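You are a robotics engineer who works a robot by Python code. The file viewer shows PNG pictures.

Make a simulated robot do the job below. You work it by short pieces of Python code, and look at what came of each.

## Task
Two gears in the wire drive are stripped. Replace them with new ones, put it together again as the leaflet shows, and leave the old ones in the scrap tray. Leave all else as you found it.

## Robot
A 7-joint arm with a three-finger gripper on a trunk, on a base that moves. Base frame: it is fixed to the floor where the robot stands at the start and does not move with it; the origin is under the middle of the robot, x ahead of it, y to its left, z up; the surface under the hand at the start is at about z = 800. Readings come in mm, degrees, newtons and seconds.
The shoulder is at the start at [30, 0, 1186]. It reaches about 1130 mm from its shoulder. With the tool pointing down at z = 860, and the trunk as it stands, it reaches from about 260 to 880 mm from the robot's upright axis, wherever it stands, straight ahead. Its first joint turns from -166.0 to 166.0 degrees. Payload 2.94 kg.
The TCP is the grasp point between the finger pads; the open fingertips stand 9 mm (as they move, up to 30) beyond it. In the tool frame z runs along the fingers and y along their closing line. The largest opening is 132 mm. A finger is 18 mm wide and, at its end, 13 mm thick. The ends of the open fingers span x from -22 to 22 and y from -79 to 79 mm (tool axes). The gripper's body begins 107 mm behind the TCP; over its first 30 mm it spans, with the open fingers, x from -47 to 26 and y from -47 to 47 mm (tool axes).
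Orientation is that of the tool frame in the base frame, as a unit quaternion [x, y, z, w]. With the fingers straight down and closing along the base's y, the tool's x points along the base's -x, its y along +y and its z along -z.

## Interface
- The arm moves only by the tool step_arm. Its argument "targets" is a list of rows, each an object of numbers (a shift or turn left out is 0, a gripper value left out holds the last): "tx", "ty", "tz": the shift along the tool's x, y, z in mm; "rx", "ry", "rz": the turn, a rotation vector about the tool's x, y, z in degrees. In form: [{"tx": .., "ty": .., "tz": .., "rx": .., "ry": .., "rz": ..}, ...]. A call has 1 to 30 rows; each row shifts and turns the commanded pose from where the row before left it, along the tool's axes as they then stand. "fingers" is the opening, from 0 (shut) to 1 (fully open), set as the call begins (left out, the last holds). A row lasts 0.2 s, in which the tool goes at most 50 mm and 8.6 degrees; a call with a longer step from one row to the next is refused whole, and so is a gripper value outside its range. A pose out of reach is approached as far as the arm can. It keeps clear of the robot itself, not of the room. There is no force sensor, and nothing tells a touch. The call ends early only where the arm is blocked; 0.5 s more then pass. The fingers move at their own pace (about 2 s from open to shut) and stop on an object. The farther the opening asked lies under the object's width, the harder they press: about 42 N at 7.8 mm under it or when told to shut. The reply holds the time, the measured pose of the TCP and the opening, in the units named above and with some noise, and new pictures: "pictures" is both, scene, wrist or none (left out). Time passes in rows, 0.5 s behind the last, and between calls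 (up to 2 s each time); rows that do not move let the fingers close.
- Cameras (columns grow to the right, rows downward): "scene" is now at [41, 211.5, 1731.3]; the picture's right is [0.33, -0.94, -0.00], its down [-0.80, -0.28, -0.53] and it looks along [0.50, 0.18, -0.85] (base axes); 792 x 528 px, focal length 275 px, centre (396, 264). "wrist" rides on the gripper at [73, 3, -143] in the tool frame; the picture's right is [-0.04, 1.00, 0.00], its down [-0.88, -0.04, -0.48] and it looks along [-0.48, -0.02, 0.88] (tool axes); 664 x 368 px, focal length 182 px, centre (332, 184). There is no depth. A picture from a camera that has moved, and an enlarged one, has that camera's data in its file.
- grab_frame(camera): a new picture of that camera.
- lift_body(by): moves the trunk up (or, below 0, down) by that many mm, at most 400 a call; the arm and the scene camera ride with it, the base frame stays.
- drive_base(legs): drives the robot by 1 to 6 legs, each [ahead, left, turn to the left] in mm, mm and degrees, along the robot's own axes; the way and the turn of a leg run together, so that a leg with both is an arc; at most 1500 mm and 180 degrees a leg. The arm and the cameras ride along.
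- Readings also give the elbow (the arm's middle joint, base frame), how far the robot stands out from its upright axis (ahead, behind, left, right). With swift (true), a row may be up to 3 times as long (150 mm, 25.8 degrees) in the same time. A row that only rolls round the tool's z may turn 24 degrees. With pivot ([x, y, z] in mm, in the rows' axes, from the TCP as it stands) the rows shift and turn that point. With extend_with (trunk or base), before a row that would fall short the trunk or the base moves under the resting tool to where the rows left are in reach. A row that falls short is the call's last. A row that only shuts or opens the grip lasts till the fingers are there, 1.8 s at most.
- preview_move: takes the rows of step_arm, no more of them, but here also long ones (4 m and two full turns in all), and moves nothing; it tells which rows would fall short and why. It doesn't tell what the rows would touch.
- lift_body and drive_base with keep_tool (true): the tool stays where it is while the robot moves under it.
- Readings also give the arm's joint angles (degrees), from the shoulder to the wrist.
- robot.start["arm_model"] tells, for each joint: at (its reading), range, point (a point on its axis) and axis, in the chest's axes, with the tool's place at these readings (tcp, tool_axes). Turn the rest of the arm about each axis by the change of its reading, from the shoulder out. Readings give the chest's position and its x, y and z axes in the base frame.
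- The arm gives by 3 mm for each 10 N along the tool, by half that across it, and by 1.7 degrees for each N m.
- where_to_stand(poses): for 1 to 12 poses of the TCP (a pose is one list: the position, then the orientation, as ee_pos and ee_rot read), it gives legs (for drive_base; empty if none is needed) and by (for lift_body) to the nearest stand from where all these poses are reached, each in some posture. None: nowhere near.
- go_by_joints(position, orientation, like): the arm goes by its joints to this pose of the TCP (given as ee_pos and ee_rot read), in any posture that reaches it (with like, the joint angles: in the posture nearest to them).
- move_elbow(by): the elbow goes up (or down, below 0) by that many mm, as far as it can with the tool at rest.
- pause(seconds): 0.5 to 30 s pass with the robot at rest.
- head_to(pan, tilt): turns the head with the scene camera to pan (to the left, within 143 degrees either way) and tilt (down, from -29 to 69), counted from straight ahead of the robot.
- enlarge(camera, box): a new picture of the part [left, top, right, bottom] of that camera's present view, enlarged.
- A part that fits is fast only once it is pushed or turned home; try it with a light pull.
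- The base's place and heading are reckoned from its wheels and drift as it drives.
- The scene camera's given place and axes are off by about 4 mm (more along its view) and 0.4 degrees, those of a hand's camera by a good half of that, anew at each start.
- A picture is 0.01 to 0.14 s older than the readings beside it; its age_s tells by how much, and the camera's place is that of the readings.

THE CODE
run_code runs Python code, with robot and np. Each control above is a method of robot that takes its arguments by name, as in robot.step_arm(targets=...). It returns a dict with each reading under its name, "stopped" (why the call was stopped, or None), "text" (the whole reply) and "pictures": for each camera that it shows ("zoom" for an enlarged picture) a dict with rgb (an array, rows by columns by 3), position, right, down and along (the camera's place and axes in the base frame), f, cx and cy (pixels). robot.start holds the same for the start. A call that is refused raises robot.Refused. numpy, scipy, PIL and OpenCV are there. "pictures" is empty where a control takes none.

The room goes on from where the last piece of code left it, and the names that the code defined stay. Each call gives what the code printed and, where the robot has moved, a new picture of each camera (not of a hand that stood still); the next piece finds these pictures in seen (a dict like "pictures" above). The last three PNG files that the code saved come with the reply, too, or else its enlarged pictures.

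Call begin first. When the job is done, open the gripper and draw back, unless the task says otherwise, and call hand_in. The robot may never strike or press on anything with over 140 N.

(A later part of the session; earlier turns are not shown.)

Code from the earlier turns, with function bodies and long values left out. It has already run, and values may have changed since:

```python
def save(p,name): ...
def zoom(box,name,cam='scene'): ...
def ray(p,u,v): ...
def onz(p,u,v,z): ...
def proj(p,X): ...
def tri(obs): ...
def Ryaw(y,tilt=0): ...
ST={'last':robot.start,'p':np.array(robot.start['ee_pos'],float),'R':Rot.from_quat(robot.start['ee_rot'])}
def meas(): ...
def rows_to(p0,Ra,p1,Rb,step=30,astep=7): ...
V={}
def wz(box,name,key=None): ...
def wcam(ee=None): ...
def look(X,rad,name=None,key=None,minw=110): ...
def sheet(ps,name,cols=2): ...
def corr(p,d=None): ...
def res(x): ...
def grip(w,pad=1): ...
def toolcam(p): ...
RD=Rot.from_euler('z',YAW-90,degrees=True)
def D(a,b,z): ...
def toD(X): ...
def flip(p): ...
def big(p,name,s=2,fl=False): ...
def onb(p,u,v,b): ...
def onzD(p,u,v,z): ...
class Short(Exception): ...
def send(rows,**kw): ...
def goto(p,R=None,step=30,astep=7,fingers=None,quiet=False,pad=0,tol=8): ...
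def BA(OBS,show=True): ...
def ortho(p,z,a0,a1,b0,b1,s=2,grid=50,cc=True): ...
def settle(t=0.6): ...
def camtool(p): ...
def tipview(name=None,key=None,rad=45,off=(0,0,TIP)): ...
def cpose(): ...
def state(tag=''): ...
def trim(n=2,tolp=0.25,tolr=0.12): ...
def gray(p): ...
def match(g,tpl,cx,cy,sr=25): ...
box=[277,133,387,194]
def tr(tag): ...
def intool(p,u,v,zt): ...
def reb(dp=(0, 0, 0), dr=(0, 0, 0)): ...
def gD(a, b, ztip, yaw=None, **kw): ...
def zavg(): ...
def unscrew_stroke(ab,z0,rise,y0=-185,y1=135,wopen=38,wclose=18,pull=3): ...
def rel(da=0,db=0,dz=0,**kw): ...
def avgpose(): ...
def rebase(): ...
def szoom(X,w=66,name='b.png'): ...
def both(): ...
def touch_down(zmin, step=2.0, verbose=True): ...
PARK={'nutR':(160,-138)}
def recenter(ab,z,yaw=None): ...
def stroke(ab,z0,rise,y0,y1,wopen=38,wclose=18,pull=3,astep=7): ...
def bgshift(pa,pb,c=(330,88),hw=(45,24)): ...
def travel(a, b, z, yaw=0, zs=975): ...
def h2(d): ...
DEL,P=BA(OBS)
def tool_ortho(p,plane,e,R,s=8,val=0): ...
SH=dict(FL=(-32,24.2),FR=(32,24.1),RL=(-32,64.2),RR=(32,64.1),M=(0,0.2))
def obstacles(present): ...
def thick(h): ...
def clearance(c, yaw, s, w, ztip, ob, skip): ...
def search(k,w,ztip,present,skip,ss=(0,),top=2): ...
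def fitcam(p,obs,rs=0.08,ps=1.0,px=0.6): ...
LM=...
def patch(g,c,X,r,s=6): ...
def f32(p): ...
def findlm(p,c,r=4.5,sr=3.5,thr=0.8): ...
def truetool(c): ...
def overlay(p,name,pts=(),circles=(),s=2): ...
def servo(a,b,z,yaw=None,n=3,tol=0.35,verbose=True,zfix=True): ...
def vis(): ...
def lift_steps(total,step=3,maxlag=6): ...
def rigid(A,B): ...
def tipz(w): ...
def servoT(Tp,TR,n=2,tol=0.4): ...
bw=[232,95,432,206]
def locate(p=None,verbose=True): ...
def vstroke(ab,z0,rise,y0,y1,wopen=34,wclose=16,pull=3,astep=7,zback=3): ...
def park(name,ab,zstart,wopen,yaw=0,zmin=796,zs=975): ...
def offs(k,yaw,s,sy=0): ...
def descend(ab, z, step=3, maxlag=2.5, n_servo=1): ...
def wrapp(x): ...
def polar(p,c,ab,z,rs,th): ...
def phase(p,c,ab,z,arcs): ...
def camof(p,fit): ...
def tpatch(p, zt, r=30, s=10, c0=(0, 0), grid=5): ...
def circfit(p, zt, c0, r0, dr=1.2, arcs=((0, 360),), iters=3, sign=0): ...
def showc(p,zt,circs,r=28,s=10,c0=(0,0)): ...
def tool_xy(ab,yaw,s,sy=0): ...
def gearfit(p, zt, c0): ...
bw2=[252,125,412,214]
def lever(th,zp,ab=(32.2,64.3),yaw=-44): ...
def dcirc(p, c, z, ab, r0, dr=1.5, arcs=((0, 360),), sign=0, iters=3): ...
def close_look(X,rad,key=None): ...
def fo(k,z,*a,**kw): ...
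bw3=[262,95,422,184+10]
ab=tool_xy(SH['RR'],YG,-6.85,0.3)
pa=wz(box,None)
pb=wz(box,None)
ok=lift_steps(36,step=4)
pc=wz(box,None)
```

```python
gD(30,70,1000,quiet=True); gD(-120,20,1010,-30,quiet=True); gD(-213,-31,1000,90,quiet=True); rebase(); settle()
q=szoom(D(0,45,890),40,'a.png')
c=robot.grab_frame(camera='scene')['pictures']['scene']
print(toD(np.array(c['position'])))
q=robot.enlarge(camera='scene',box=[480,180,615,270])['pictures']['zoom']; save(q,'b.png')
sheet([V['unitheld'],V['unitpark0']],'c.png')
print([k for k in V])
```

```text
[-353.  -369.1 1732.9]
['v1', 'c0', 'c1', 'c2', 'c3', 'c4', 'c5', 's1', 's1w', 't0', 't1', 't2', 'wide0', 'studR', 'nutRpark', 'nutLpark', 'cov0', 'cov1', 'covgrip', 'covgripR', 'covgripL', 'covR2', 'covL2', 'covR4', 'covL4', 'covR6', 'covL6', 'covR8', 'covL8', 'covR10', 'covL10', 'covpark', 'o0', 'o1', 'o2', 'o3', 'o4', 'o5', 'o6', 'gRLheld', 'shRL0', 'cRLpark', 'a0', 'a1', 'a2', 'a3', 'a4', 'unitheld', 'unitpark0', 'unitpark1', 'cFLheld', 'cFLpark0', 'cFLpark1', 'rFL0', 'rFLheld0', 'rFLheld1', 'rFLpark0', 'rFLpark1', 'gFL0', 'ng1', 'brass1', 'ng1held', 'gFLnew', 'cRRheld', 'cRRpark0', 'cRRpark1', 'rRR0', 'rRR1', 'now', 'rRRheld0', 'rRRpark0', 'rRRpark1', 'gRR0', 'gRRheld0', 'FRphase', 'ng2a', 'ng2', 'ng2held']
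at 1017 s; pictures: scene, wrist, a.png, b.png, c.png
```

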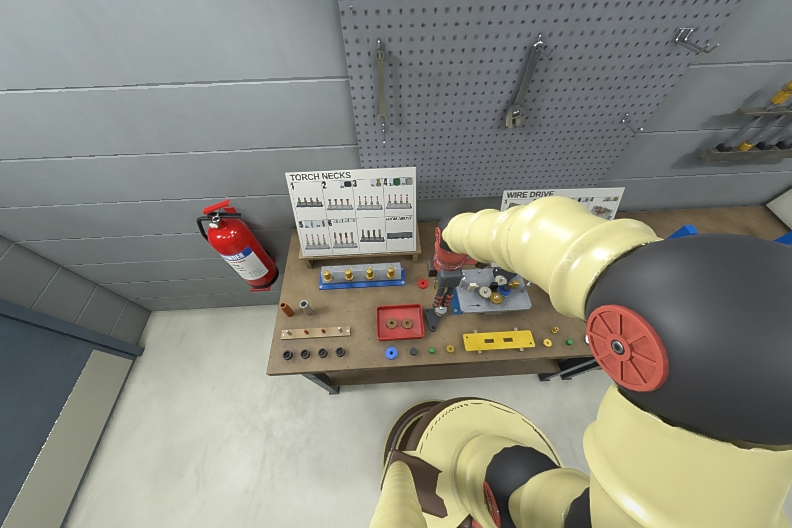

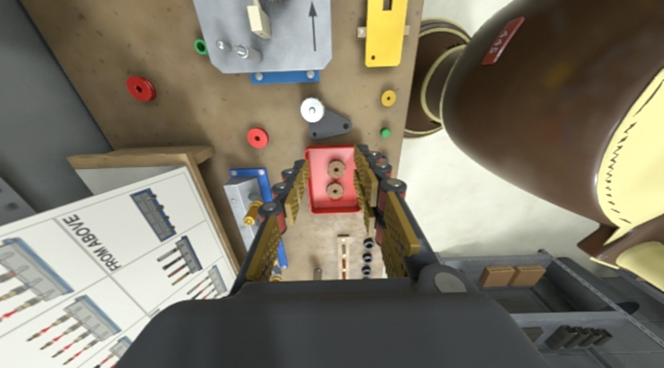

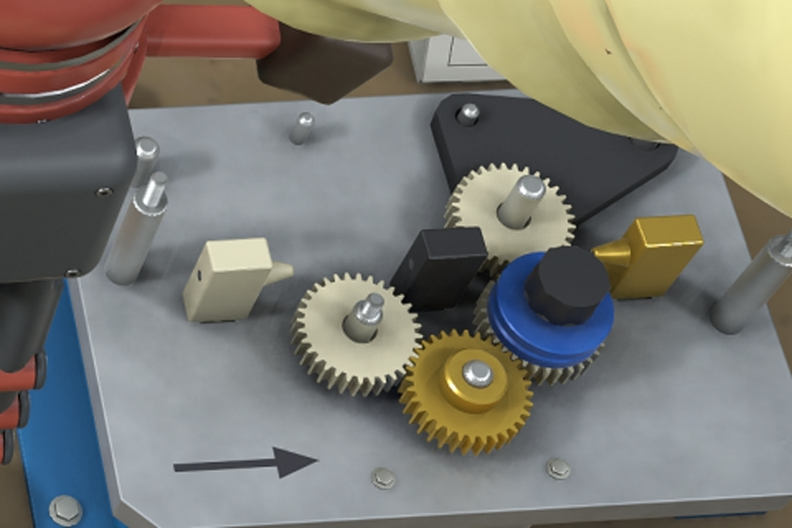

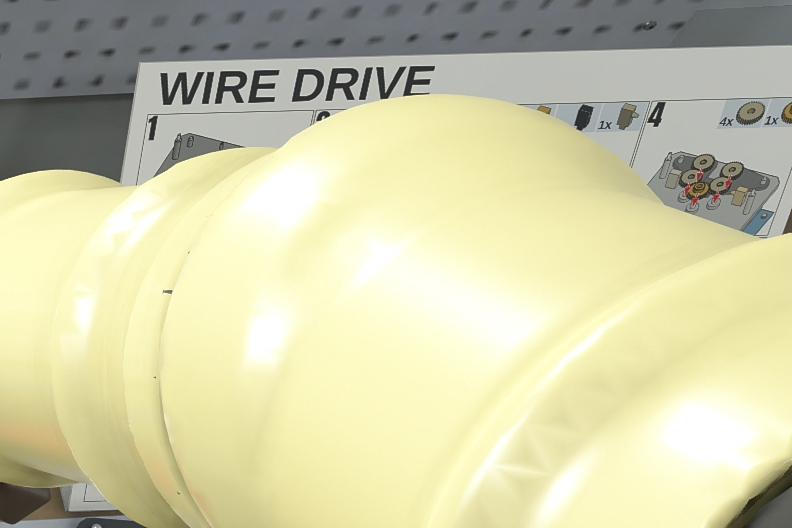

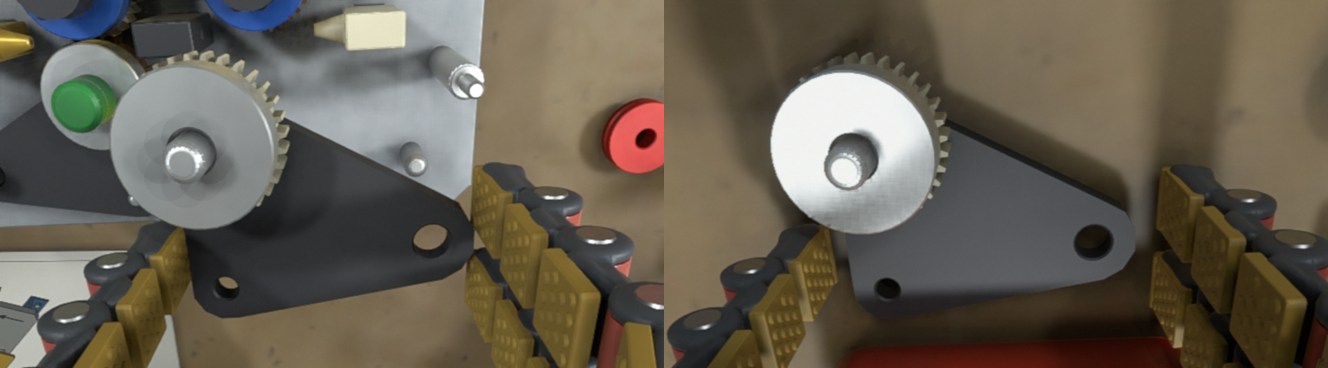

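```python
grip(95); travel(-213,-31,830,90,zs=900); state()
def boxof(p):
    k=182/p['f']; 
    return [int(round(332-p['cx']*k)),int(round(184-p['cy']*k)),int(round(332+(664-p['cx'])*k)),int(round(184+(368-p['cy'])*k))]
bU=boxof(V['unitpark0']); print(bU, boxof(V['unitheld']), boxof(V['unitpark1']),bw,bw2,bw3)
for k in ['unitpark0','unitpark1','unitheld']: print(k,toD(V[k]['ee'][0]))
pa=wz(boxof(V['unitpark1']),None)
sheet([pa,V['unitpark1']],'a.png',1)
```

```text
tip [-212.05  -31.5   831.11] -cmd [ 0.95 -0.5   1.11] roterr [-0.38 -0.05 -0.21] | read-cmd [-0.84  0.33  1.2 ] w 95.2
[232, 95, 432, 206] [232, 95, 432, 206] [232, 95, 432, 206] [232, 95, 432, 206] [252, 125, 412, 214] [262, 95, 422, 194]
unitpark0 [-213.   -32.2  827.7]
unitpark1 [-213.   -31.6  872.6]
unitheld [-57.1  96.5 998.4]
at 1022 s; pictures: scene, wrist, a.png
```

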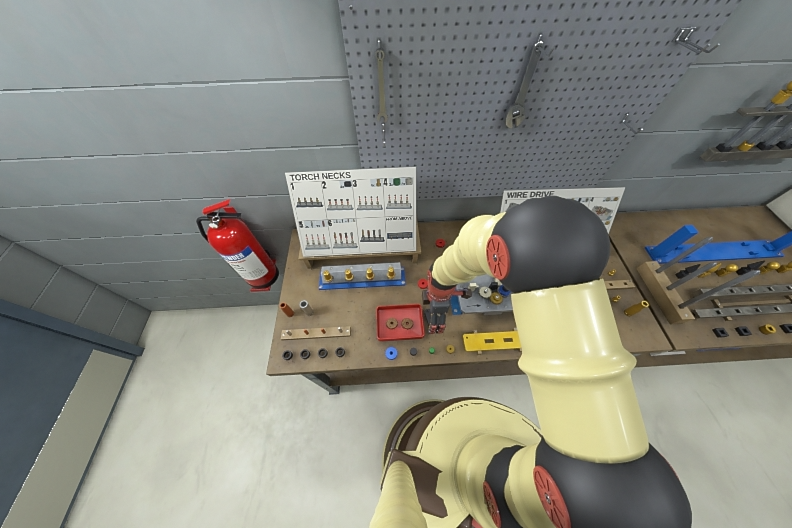

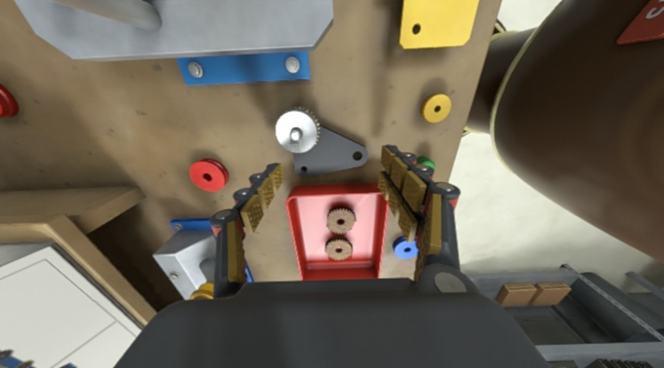

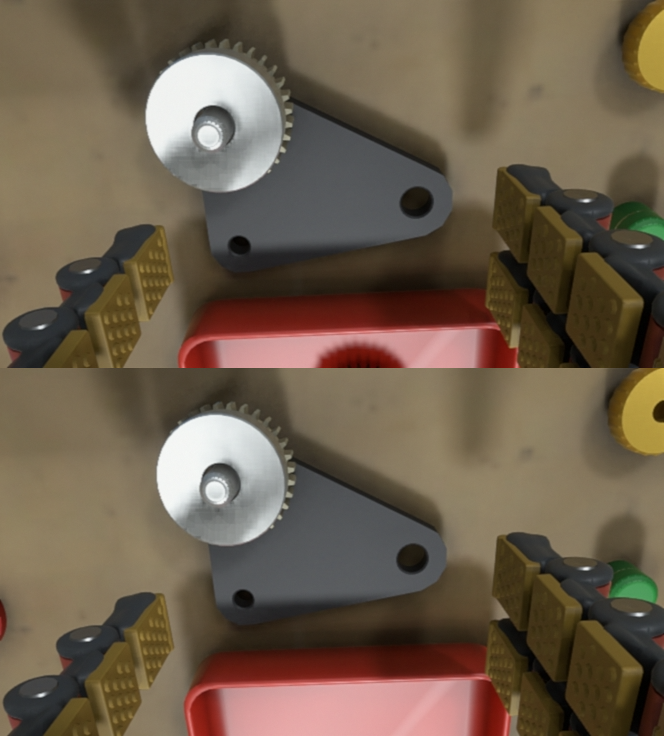

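```python
gD(-213,-31,810,90,step=8,quiet=True); rebase(); gD(-213,-31,798.5,90,step=4,quiet=True); settle(); state()
pa=wz(bw,None)
sheet([pa,V['unitpark0']],'a.png',1)
for p in [pa,V['unitpark0'],V['unitheld']]:
    pass
print(intool(V['unitheld'],430,239,20), intool(V['unitheld'],227,286,20))
```

```text
tip [-211.78  -30.82  798.15] -cmd [ 1.22  0.18 -0.35] roterr [ 0.14 -0.13  0.22] | read-cmd [ 1.48 -0.1  -0.3 ] w 95.2
[ 2.  29.9 20. ] [-10.8 -31.3  20. ]
at 1025 s; pictures: scene, wrist, a.png
```

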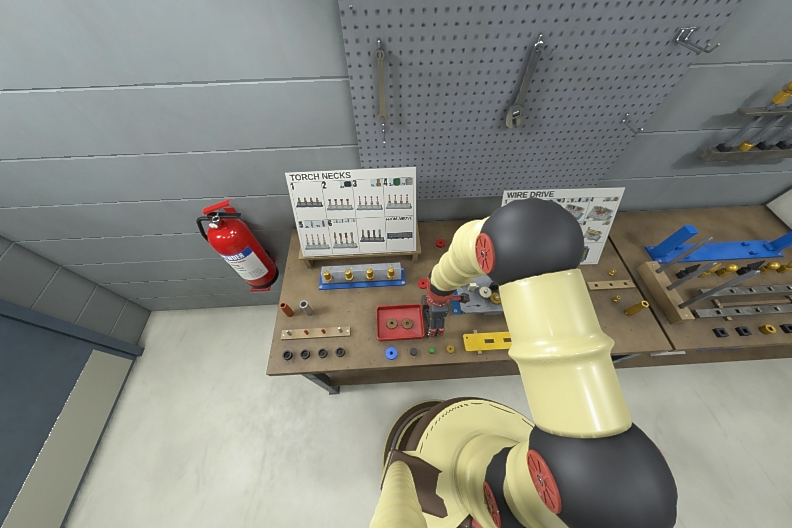

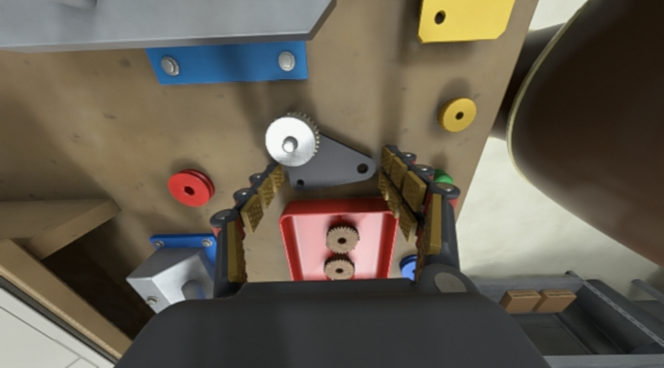

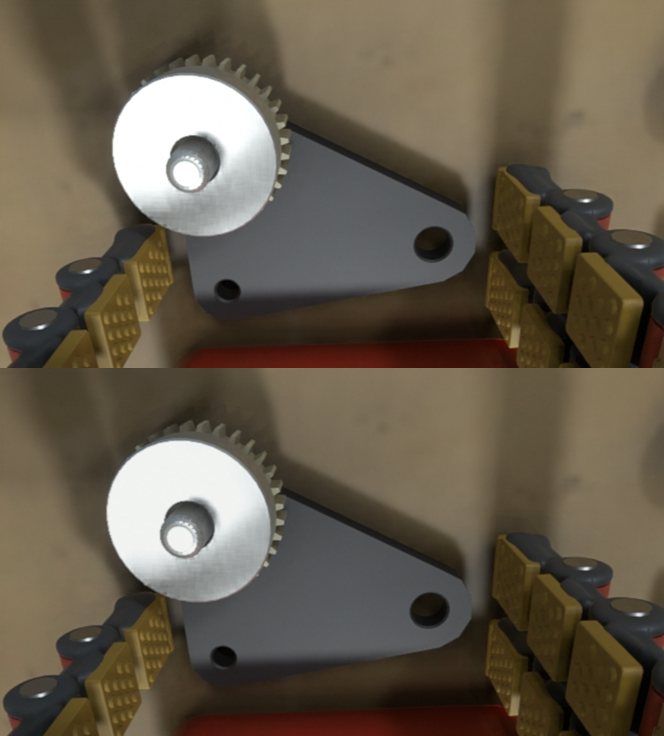

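```python
print(grip(75)); settle(); pa=wz(bw,None); state()
rel(dz=12,step=4); settle(); pb=wz(bw,None); rel(dz=50,step=10); settle(); pc=wz(bw,None); state()
sheet([pa,pb,pc,V['unitheld']],'a.png')
```

```text
84.0
 tip [-213.36  -29.93  797.82] -cmd [-0.36  1.07 -0.68] roterr [ 0.23 -0.15  0.3 ] | read-cmd [ 0.08 -1.04 -0.2 ] w 83.5
 tip [-212.89  -30.87  858.98] -cmd [ 0.11  0.13 -1.52] roterr [ 0.49 -0.04  0.34] | read-cmd [ 0.62 -0.15 -0.6 ] w 83.5
at 1030 s; pictures: scene, wrist, a.png
```

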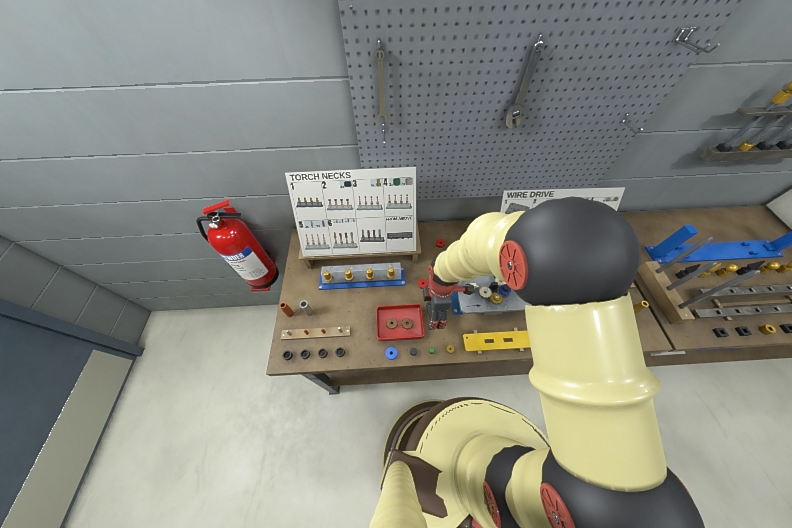

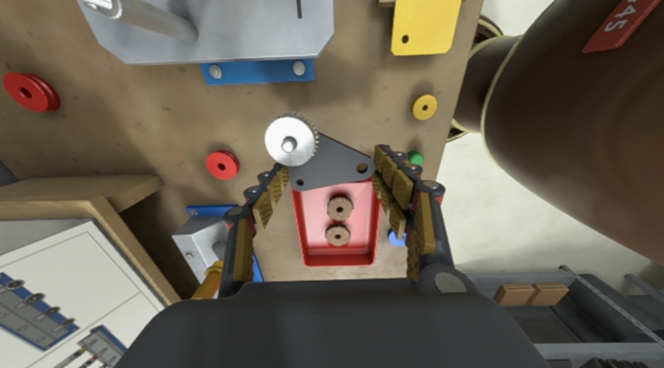

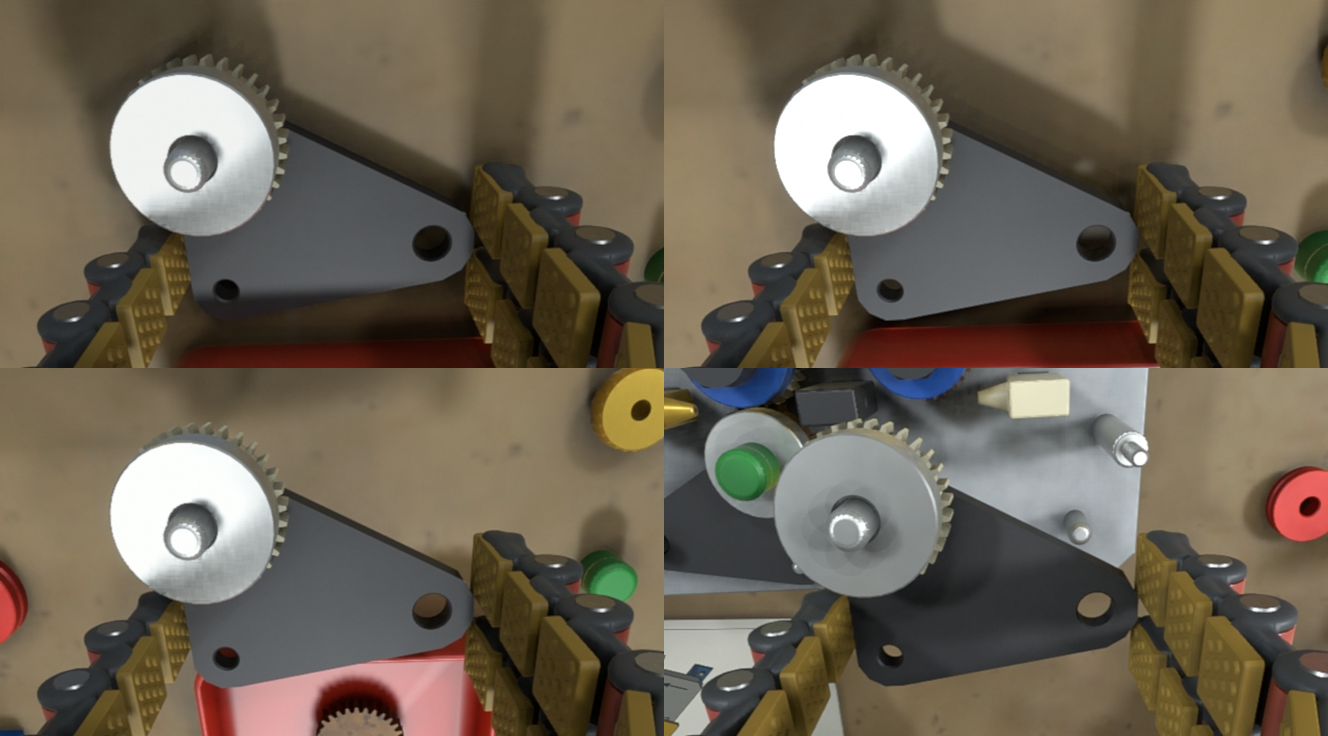

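```python
V['unitheld2']=pc
pz=wz([292,140,402,201],None)
for p in [pa,pb,pc,pz]:
  for zt in [20.3,22]:
    c1,r1,e1=circfit(p,zt,(1.2,30.5),6,dr=1.5); c2,r2,e2=circfit(p,zt,(-11.8,-31.6),4,dr=1.2)
    with np.printoptions(precision=2): print(zt,c1,round(r1,2),round(e1,2),c2,round(r2,2),round(e2,2),'dist',np.linalg.norm(c1-c2).round(2))
print('pins',np.hypot(92.2-29.9,110.7-98.5))
zt=20.3
c1,r1,e1=circfit(pz,zt,(1.2,30.5),6,dr=1.5); c2,r2,e2=circfit(pz,zt,(-11.8,-31.6),4,dr=1.2)
c3,r3,e3=circfit(pc,zt-22.8,(35,-30),19,dr=2.5); print(c3,r3,e3)
sheet([showc(pc,zt,[(c1,r1),(c2,r2)],r=60,s=6),showc(pc,zt-22.8,[(c3,r3)],r=60,s=6)],'a.png')
print({k:toD(v) for k,v in P.items()},LM)
```

```text
20.3 [ 0.51 30.46] 5.78 0.04 [-12.07 -31.71] 3.59 0.06 dist 63.42
22 [-0.25 30.73] 5.84 0.03 [-12.96 -32.08] 3.62 0.08 dist 64.08
20.3 [ 0.61 30.43] 5.84 0.03 [-12.47 -31.91] 4.1 0.05 dist 63.7
22 [-0.14 30.71] 5.9 0.03 [-12.91 -31.99] 3.73 0.11 dist 63.98
20.3 [ 0.62 30.42] 5.85 0.04 [-12.49 -31.93] 4.08 0.05 dist 63.72
22 [-0.12 30.69] 5.91 0.03 [-12.93 -32.  ] 3.71 0.08 dist 63.98
20.3 [ 0.49 30.55] 5.9 0.01 [-12.57 -31.85] 4.15 0.01 dist 63.76
22 [-0.26 30.83] 5.96 0.01 [-13.12 -31.83] 3.76 0.06 dist 63.97
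pins 63.483304891916276
[ 34.4 -30.4] 19.13181693981083 0.04902168522815131
{'Li': array([-29.7, 110.6, 887.4]), 'Lo': array([-91.9,  98.5, 895.6]), 'Ri': array([ 30.3, 110.5, 887.5]), 'Ro': array([ 92.4,  98.2, 894.3]), 'atail': array([-99.8, -15.3, 875.3]), 'atip': array([-50.7, -15.4, 875.7]), 'bL': array([-32.1,  24.3, 923.6]), 'bR': array([ 31.8,  24. , 923.7]), 'c1': array([ 10.1,  39. , 913. ]), 'c2': array([-10.3,  39.2, 912.9]), 'c3': array([-10.3,  50.3, 912.6]), 'c4': array([ 10.1,  50. , 913.2]), 'e1': array([-63.9,  38.8, 913.6]), 'e2': array([-84.4,  39.2, 912.8]), 'e3': array([-85. ,  50.7, 912.8]), 'e4': array([-64.4,  50.5, 913.4]), 'en': array([-52.8,  44.8, 898.5]), 'gL': array([-31.8,  64.3, 922.3]), 'gR': array([ 31.9,  64.1, 922.4]), 'nutL': array([-103.9,   60.9,  944.5]), 'nutR': array([104.1,  28. , 944.5]), 'pin': array([ -0. ,   0.3, 904.4]), 'rkL': array([-70.3, -83. , 815.5]), 'rkR': array([ 69.7, -83.9, 814.6]), 'sA': array([ 29.8, -23.9, 876. ]), 'sB': array([-30.4, -23.6, 876. ]), 'y1': array([ 83.8,  38.5, 913.8]), 'y2': array([ 64. ,  38.7, 913.3]), 'y3': array([ 64.4,  50.2, 912.9]), 'y4': array([ 84.9,  50.1, 912.3]), 'yn': array([ 52.8,  44.5, 898.1]), 'pFL1': array([-120. ,  -25.5,  875.3]), 'pFL2': array([-108. ,  -37.5,  875.3]), 'pFR1': array([120. , -25.5, 875.3]), 'pFR2': array([108. , -37.5, 875.3]), 'pRL1': array([-120. ,  114.3,  875.3]), 'pRL2': array([-108. ,  126.3,  875.3]), 'pRR1': array([120. , 114.3, 875.3]), 'pRR2': array([108. , 126.3, 875.3])} ['Li', 'Lo', 'Ri', 'Ro', 'atail', 'atip', 'sA', 'sB', 'c1', 'c2', 'c3', 'c4', 'e1', 'e2', 'e3', 'e4', 'y1', 'y2', 'y3', 'y4', 'yn', 'en', 'pin', 'pFL1', 'pFL2', 'pFR1', 'pFR2', 'pRL1', 'pRL2', 'pRR1', 'pRR2']
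at 1030 s; pictures: a.png
```

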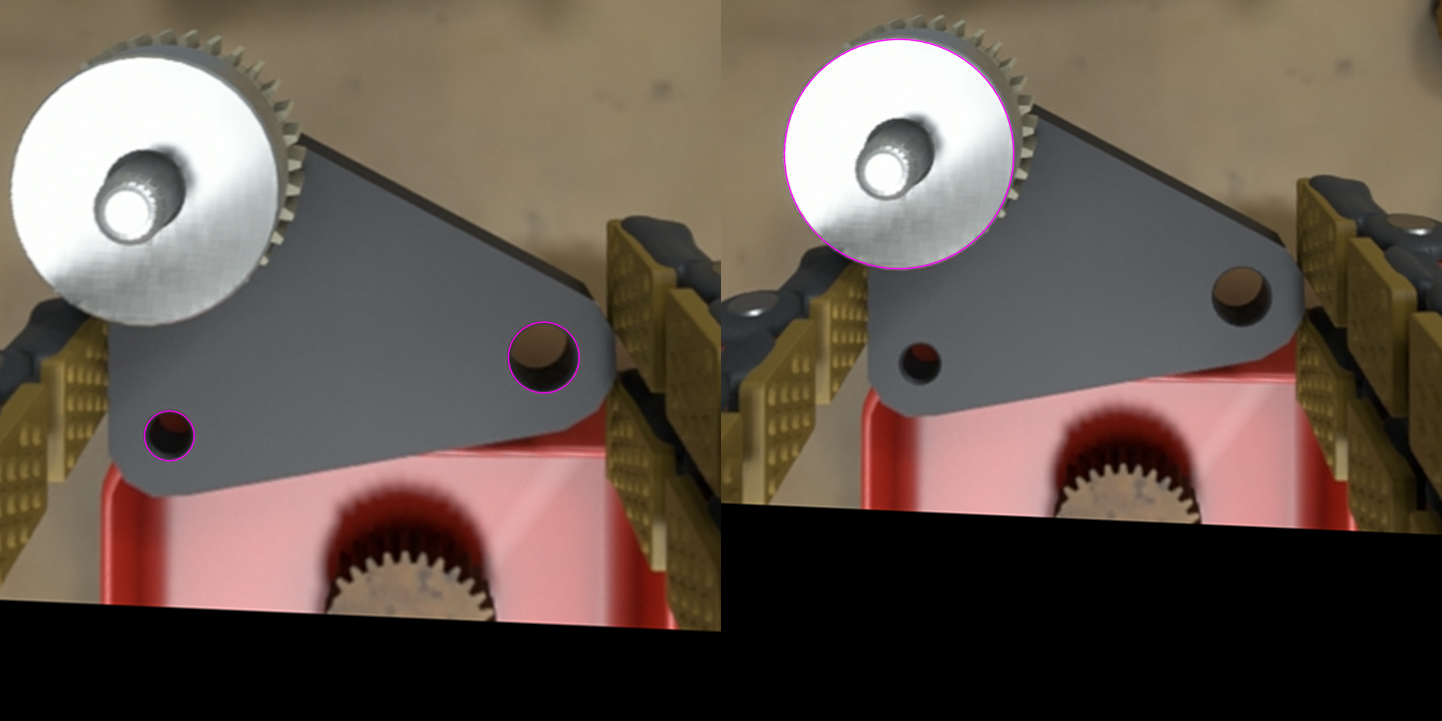

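```python
HB=np.array([0.75,30.4]); HS=np.array([-12.3,-31.75]); yU=-0.7
mid=(HB+HS)/2
abU=tool_xy((-61.0,104.5),yU,mid[0],mid[1]); print(abU)
gD(-213,-31,975,90,quiet=True,step=20); gD(*abU,975,yU,quiet=True,step=20,astep=6); rebase(); settle()
gD(*abU,930,yU,quiet=True,step=10); settle()
p,t=servo(*abU,930,n=2)
pa=wz(bw,None); sheet([pa,pc],'a.png',1); overlay(p,'b.png')
```

```text
(np.float64(-61.74550280434436), np.float64(98.73367746577468))
servo 15 err [-0.36 -2.01  0.21] rot [-0.16  0.15  0.26]
servo 14 err [-0.84  0.33  0.55] rot [-0.14  0.26  0.23]
servo 17 err [-0.09  0.14  0.03] rot [-0.17  0.13  0.24]
at 1040 s; pictures: scene, wrist, a.png, b.png
```

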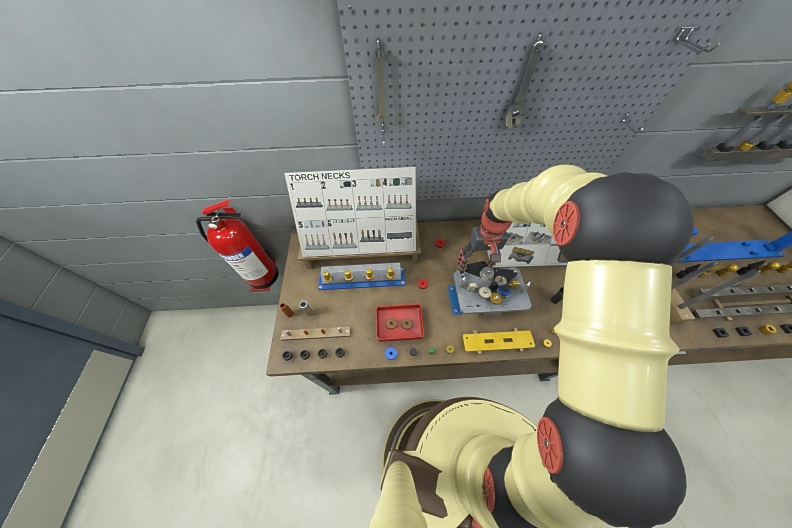

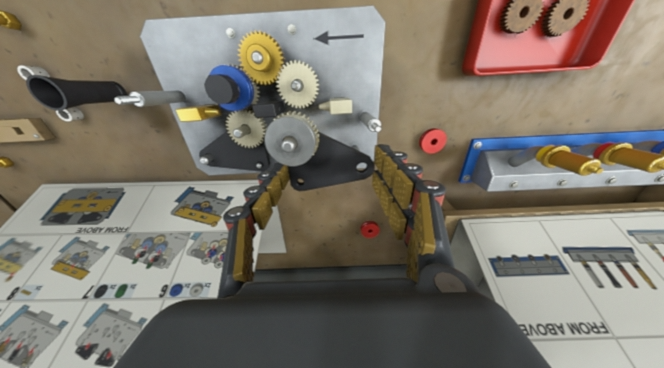

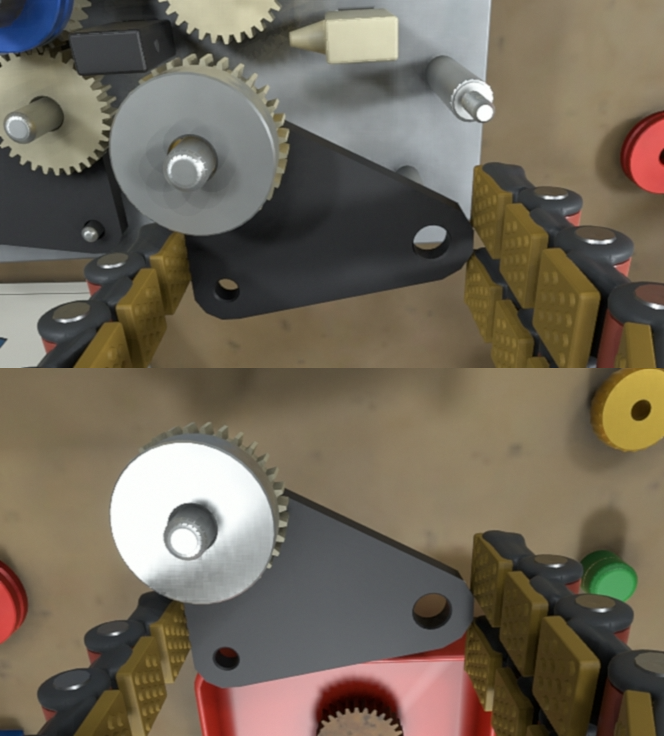

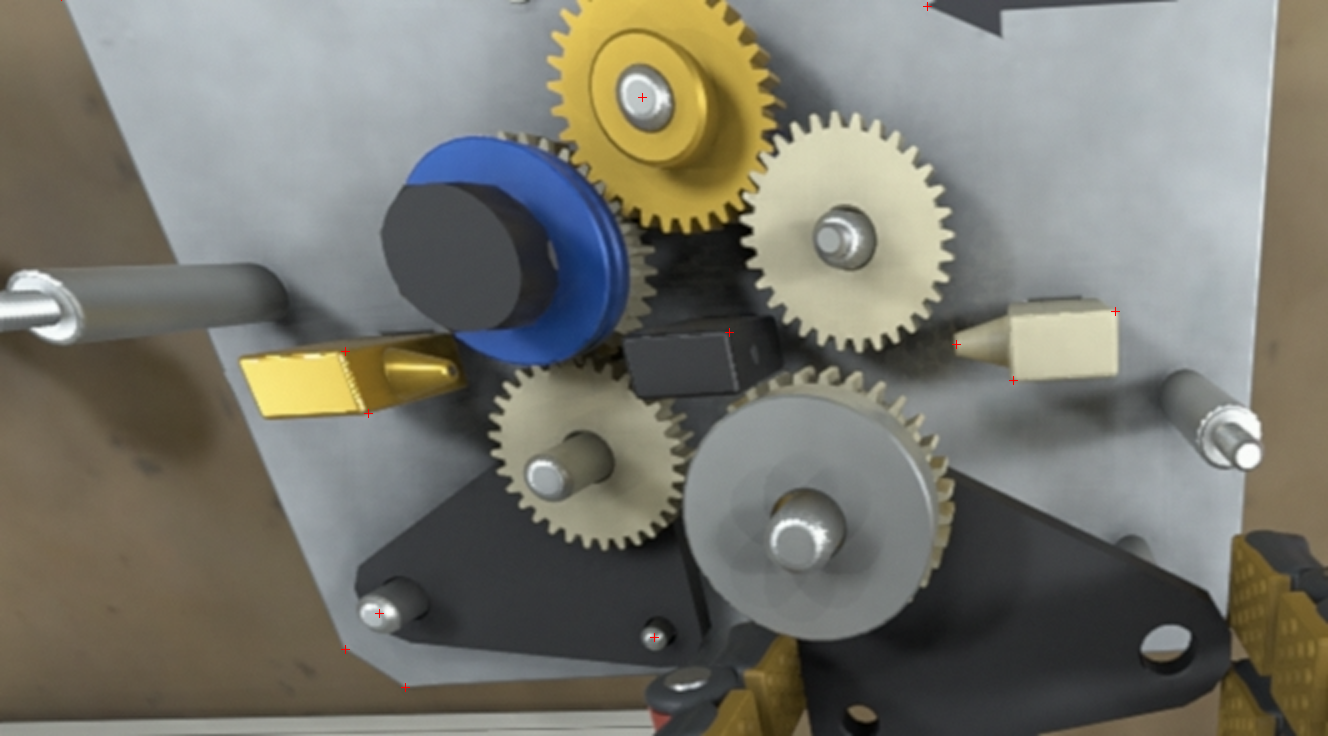

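```python
gD(*abU,908,quiet=True,step=6); servo(*abU,908,n=1)
gD(*abU,896,quiet=True,step=4); p,t=servo(*abU,896,n=2)
pz=wz([292,140,402,201],None); pz['fit']=camof(pz,p['fit'])
overlay(pz,'a.png',[P['Lo'],P['Li']],[(-92,98.4,895.6,5),(-92,98.4,906,6),(-30,110.5,906,4),(-30,110.5,887.4,3)])
```

```text
servo 13 err [ 0.37 -0.57 -0.27] rot [-0.11  0.21  0.24]
servo 12 err [ 0.32 -0.77 -0.24] rot [-0.07  0.23  0.25]
servo 11 err [0.54 0.04 0.16] rot [-0.09  0.21  0.26]
servo 11 err [ 0.75 -0.32 -0.32] rot [-0.12  0.2   0.25]
servo 10 err [-0.76  0.14  0.58] rot [-0.03  0.27  0.25]
at 1046 s; pictures: scene, wrist, a.png
```

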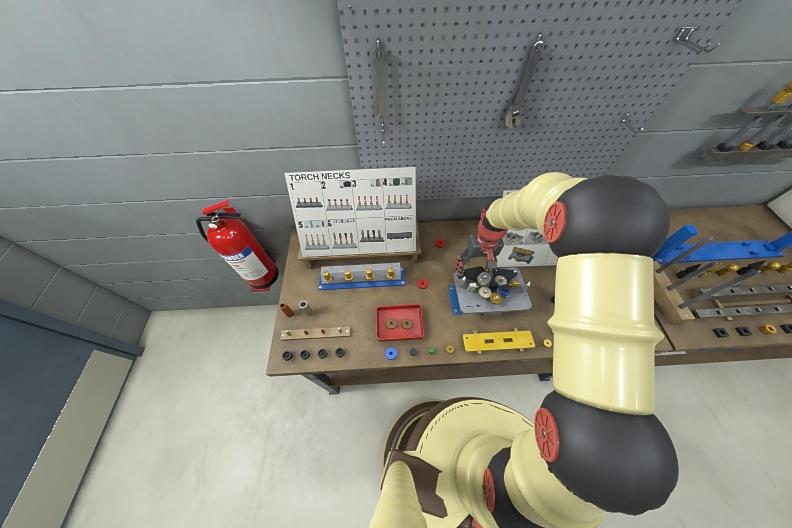

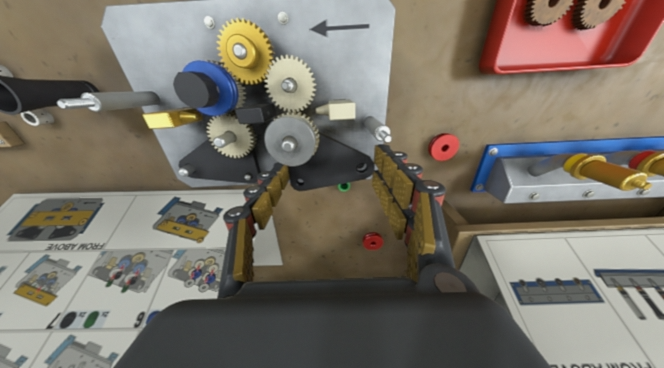

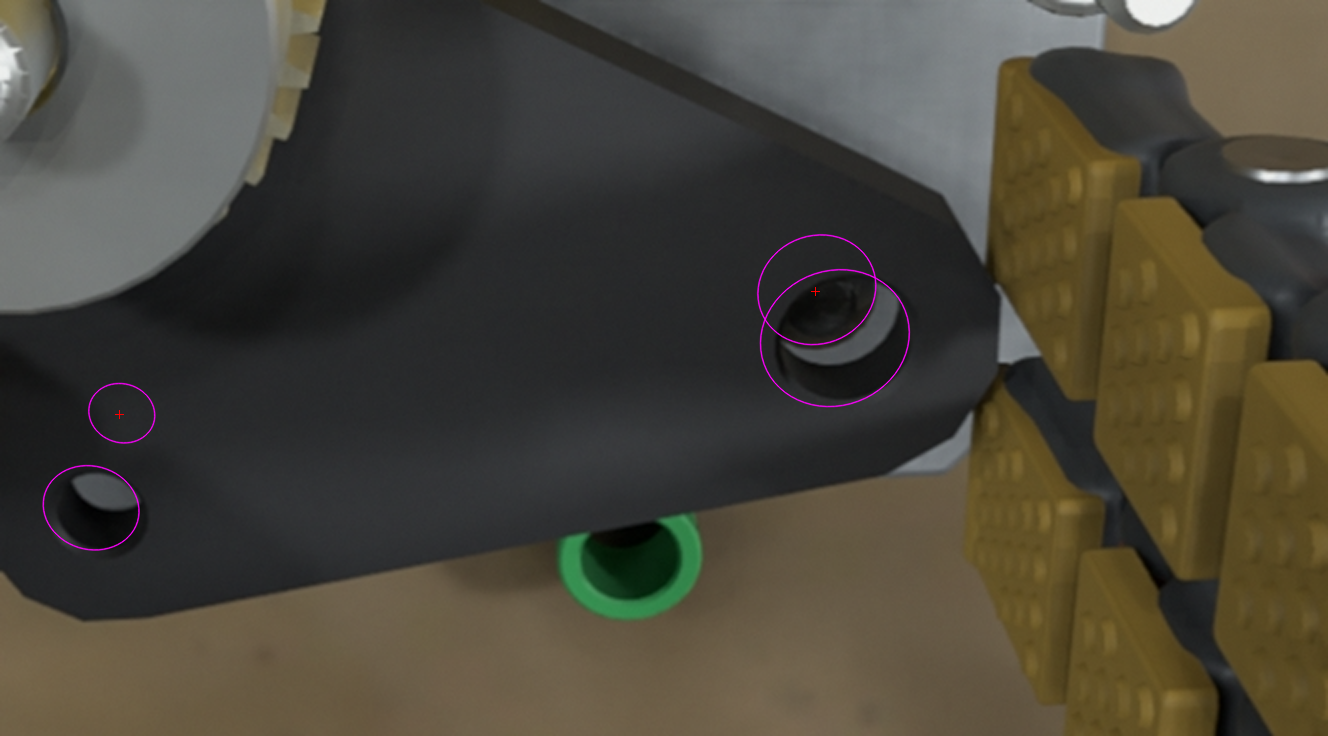

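```python
ST['p']=ST['p']+RD.apply([-0.55,0.1,0])
ims=[]
for z in [892,886,881]:
    ok=descend(abU,z,step=2.5,maxlag=2.0)
    ims.append(wz([292,140,402,201],None))
    if not ok: break
sheet(ims,'a.png')
```

```text
down 893.5 err [-0.5 -0.6  0.8] 11
  down 892 err [ 0.  -0.1  1.4] 10
  down 889.5 err [0.  0.4 0.9] 9
  down 887.0 err [0.  0.5 1.5] 12
  down 886 err [-0.3  0.6  0.9] 9
  down 883.5 err [-0.1  0.6  1.3] 12
  down 881 err [-0.3  0.7  0.9] 11
at 1050 s; pictures: scene, wrist, a.png
```

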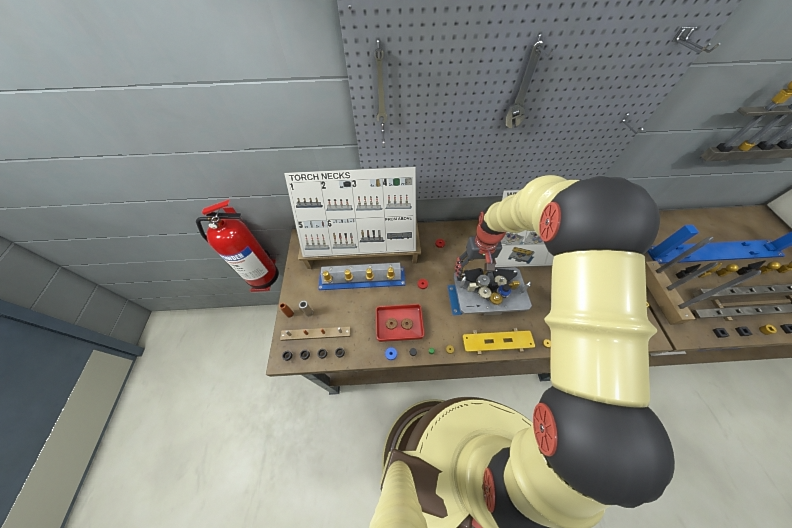

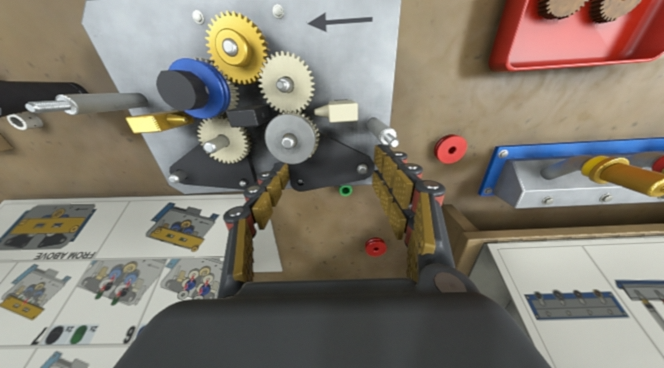

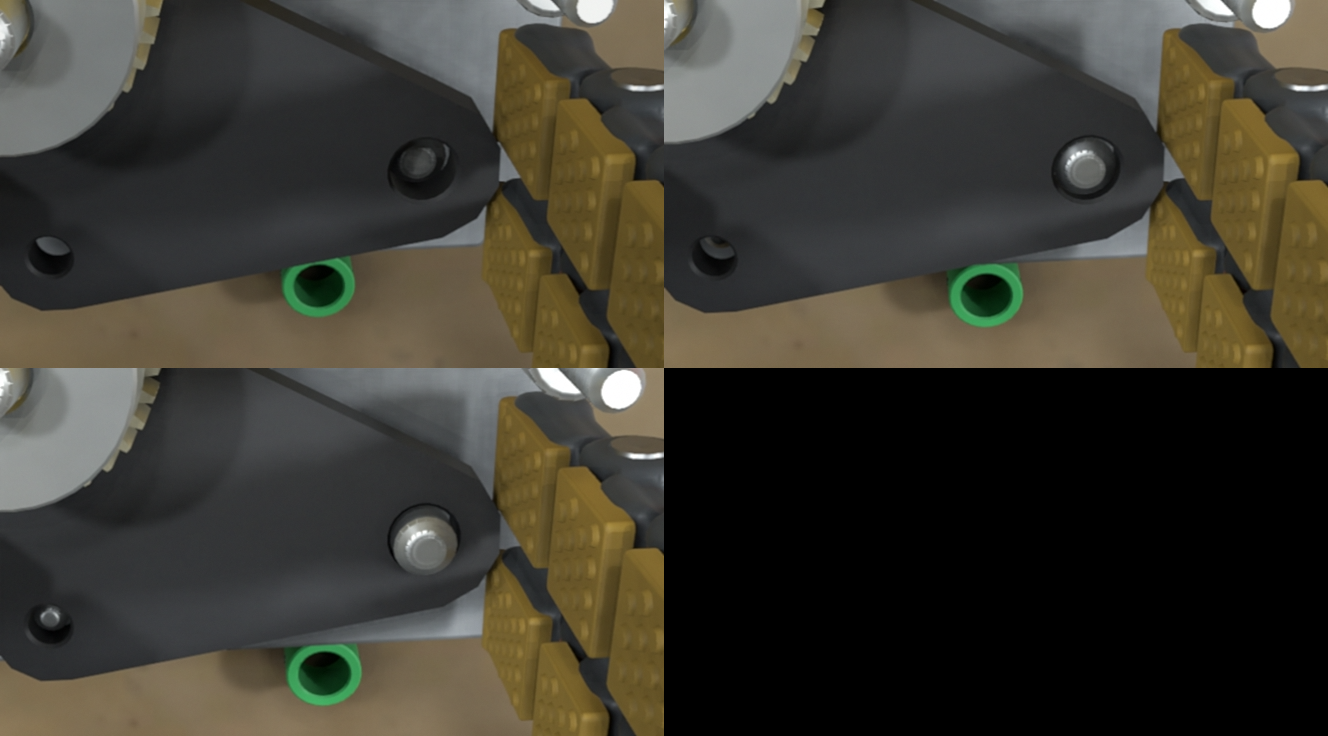

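```python
ims=[]
for z in [877,873.5,871]:
    ok=descend(abU,z,step=2.0,maxlag=2.2)
    ims.append(wz(bw,None))
    if not ok: break
sheet(ims,'a.png'); locate()
```

```text
down 879.0 err [-0.1  0.7  1.1] 12
  down 877 err [-0.2  0.6  0.5] 9
  down 875.0 err [-0.2  0.7  1.8] 9
  down 873.5 err [-0.1  0.6  2.7] 7
BLOCKED
locate 7 / 11 rms 0.75 tip [-61.88  99.32 876.2 ] -cmd [-0.14  0.59  2.7 ] rot [-0.49 -0.05 -0.09]
at 1052 s; pictures: scene, wrist, a.png
```

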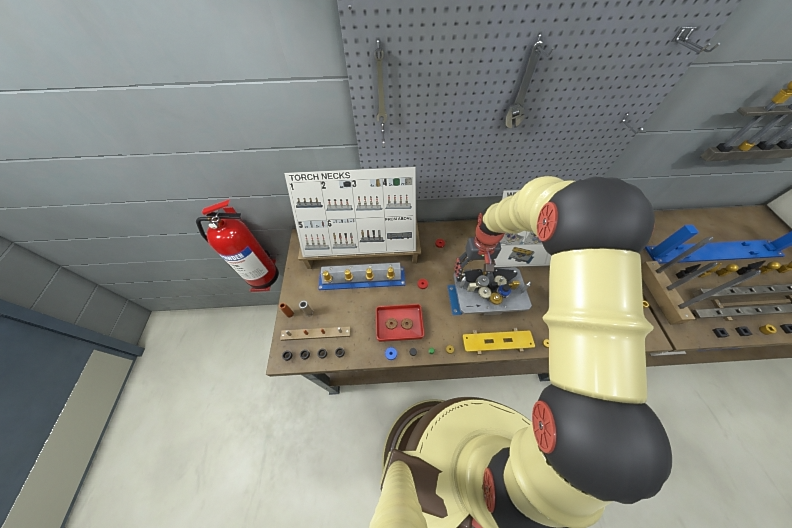

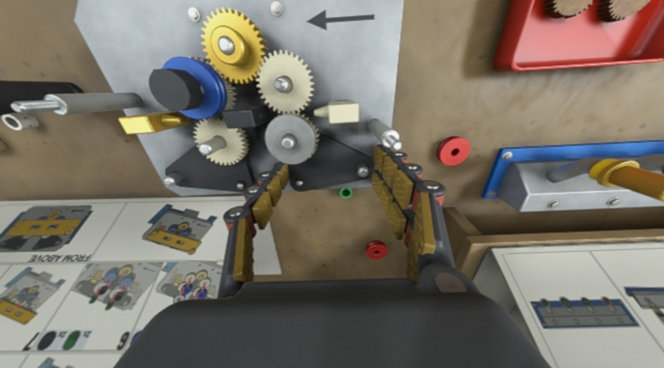

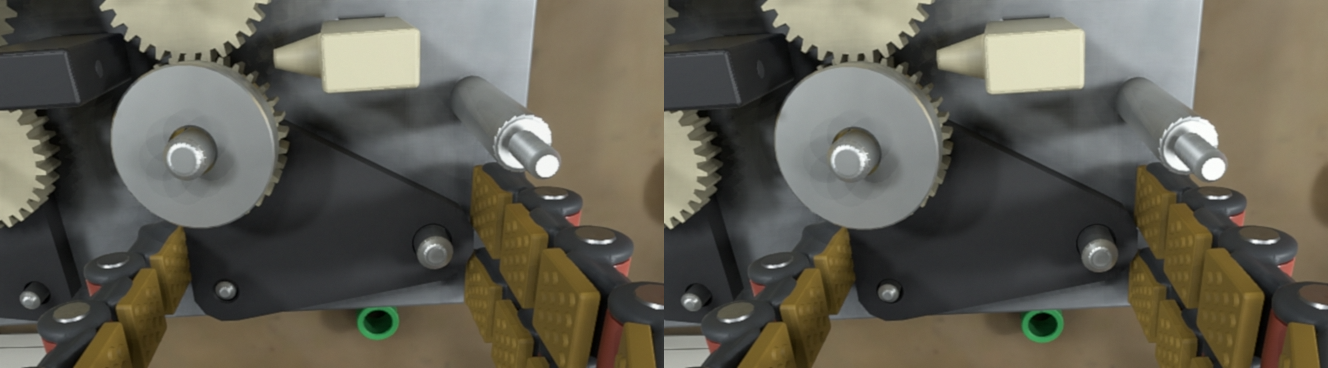

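```python
rel(dz=-1.2); settle(0.5); locate(); pa=wz(bw,None)
rel(dz=2.0); print(grip(92)); settle(); pb=wz(bw,None); locate()
lift_steps(30,step=5); pc=wz(bw,None)
p=close_look(D(-30,70,890),75)
sheet([pa,pb,pc],'a.png')
overlay(p,'b.png',[],[(-32,64.2,906,19),(-92,98.4,883.2,6),(-30,110.5,883.2,4),(30,110.5,883.2,4),(-32,64.2,915,3.5),(32,64.3,915,3.5)])
```

```text
locate 8 / 11 rms 0.93 tip [-61.92  99.22 873.32] -cmd [-0.17  0.48  1.02] rot [-0.51 -0.19  0.03]
92.3
locate 9 / 13 rms 0.92 tip [-62.19  98.84 874.52] -cmd [-0.45  0.11  0.22] rot [-0.54  0.44 -0.01]
up 5 [-62.7  97.8 878.9] lag 0.6 12
up 10 [-61.6  98.8 883.6] lag 0.9 12
up 15 [-61.7  98.7 889.6] lag -0.0 13
up 20 [-61.7  98.1 894.1] lag 0.4 15
up 25 [-61.9  98.5 899.1] lag 0.4 16
up 30 [-61.2  98.9 903.8] lag 0.7 15
locate 15 / 18 rms 0.69 tip [-61.22  98.92 903.76] -cmd [ 0.52  0.19 -0.54] rot [-0.38  0.43  0.  ]
at 1059 s; pictures: scene, wrist, a.png, b.png
```

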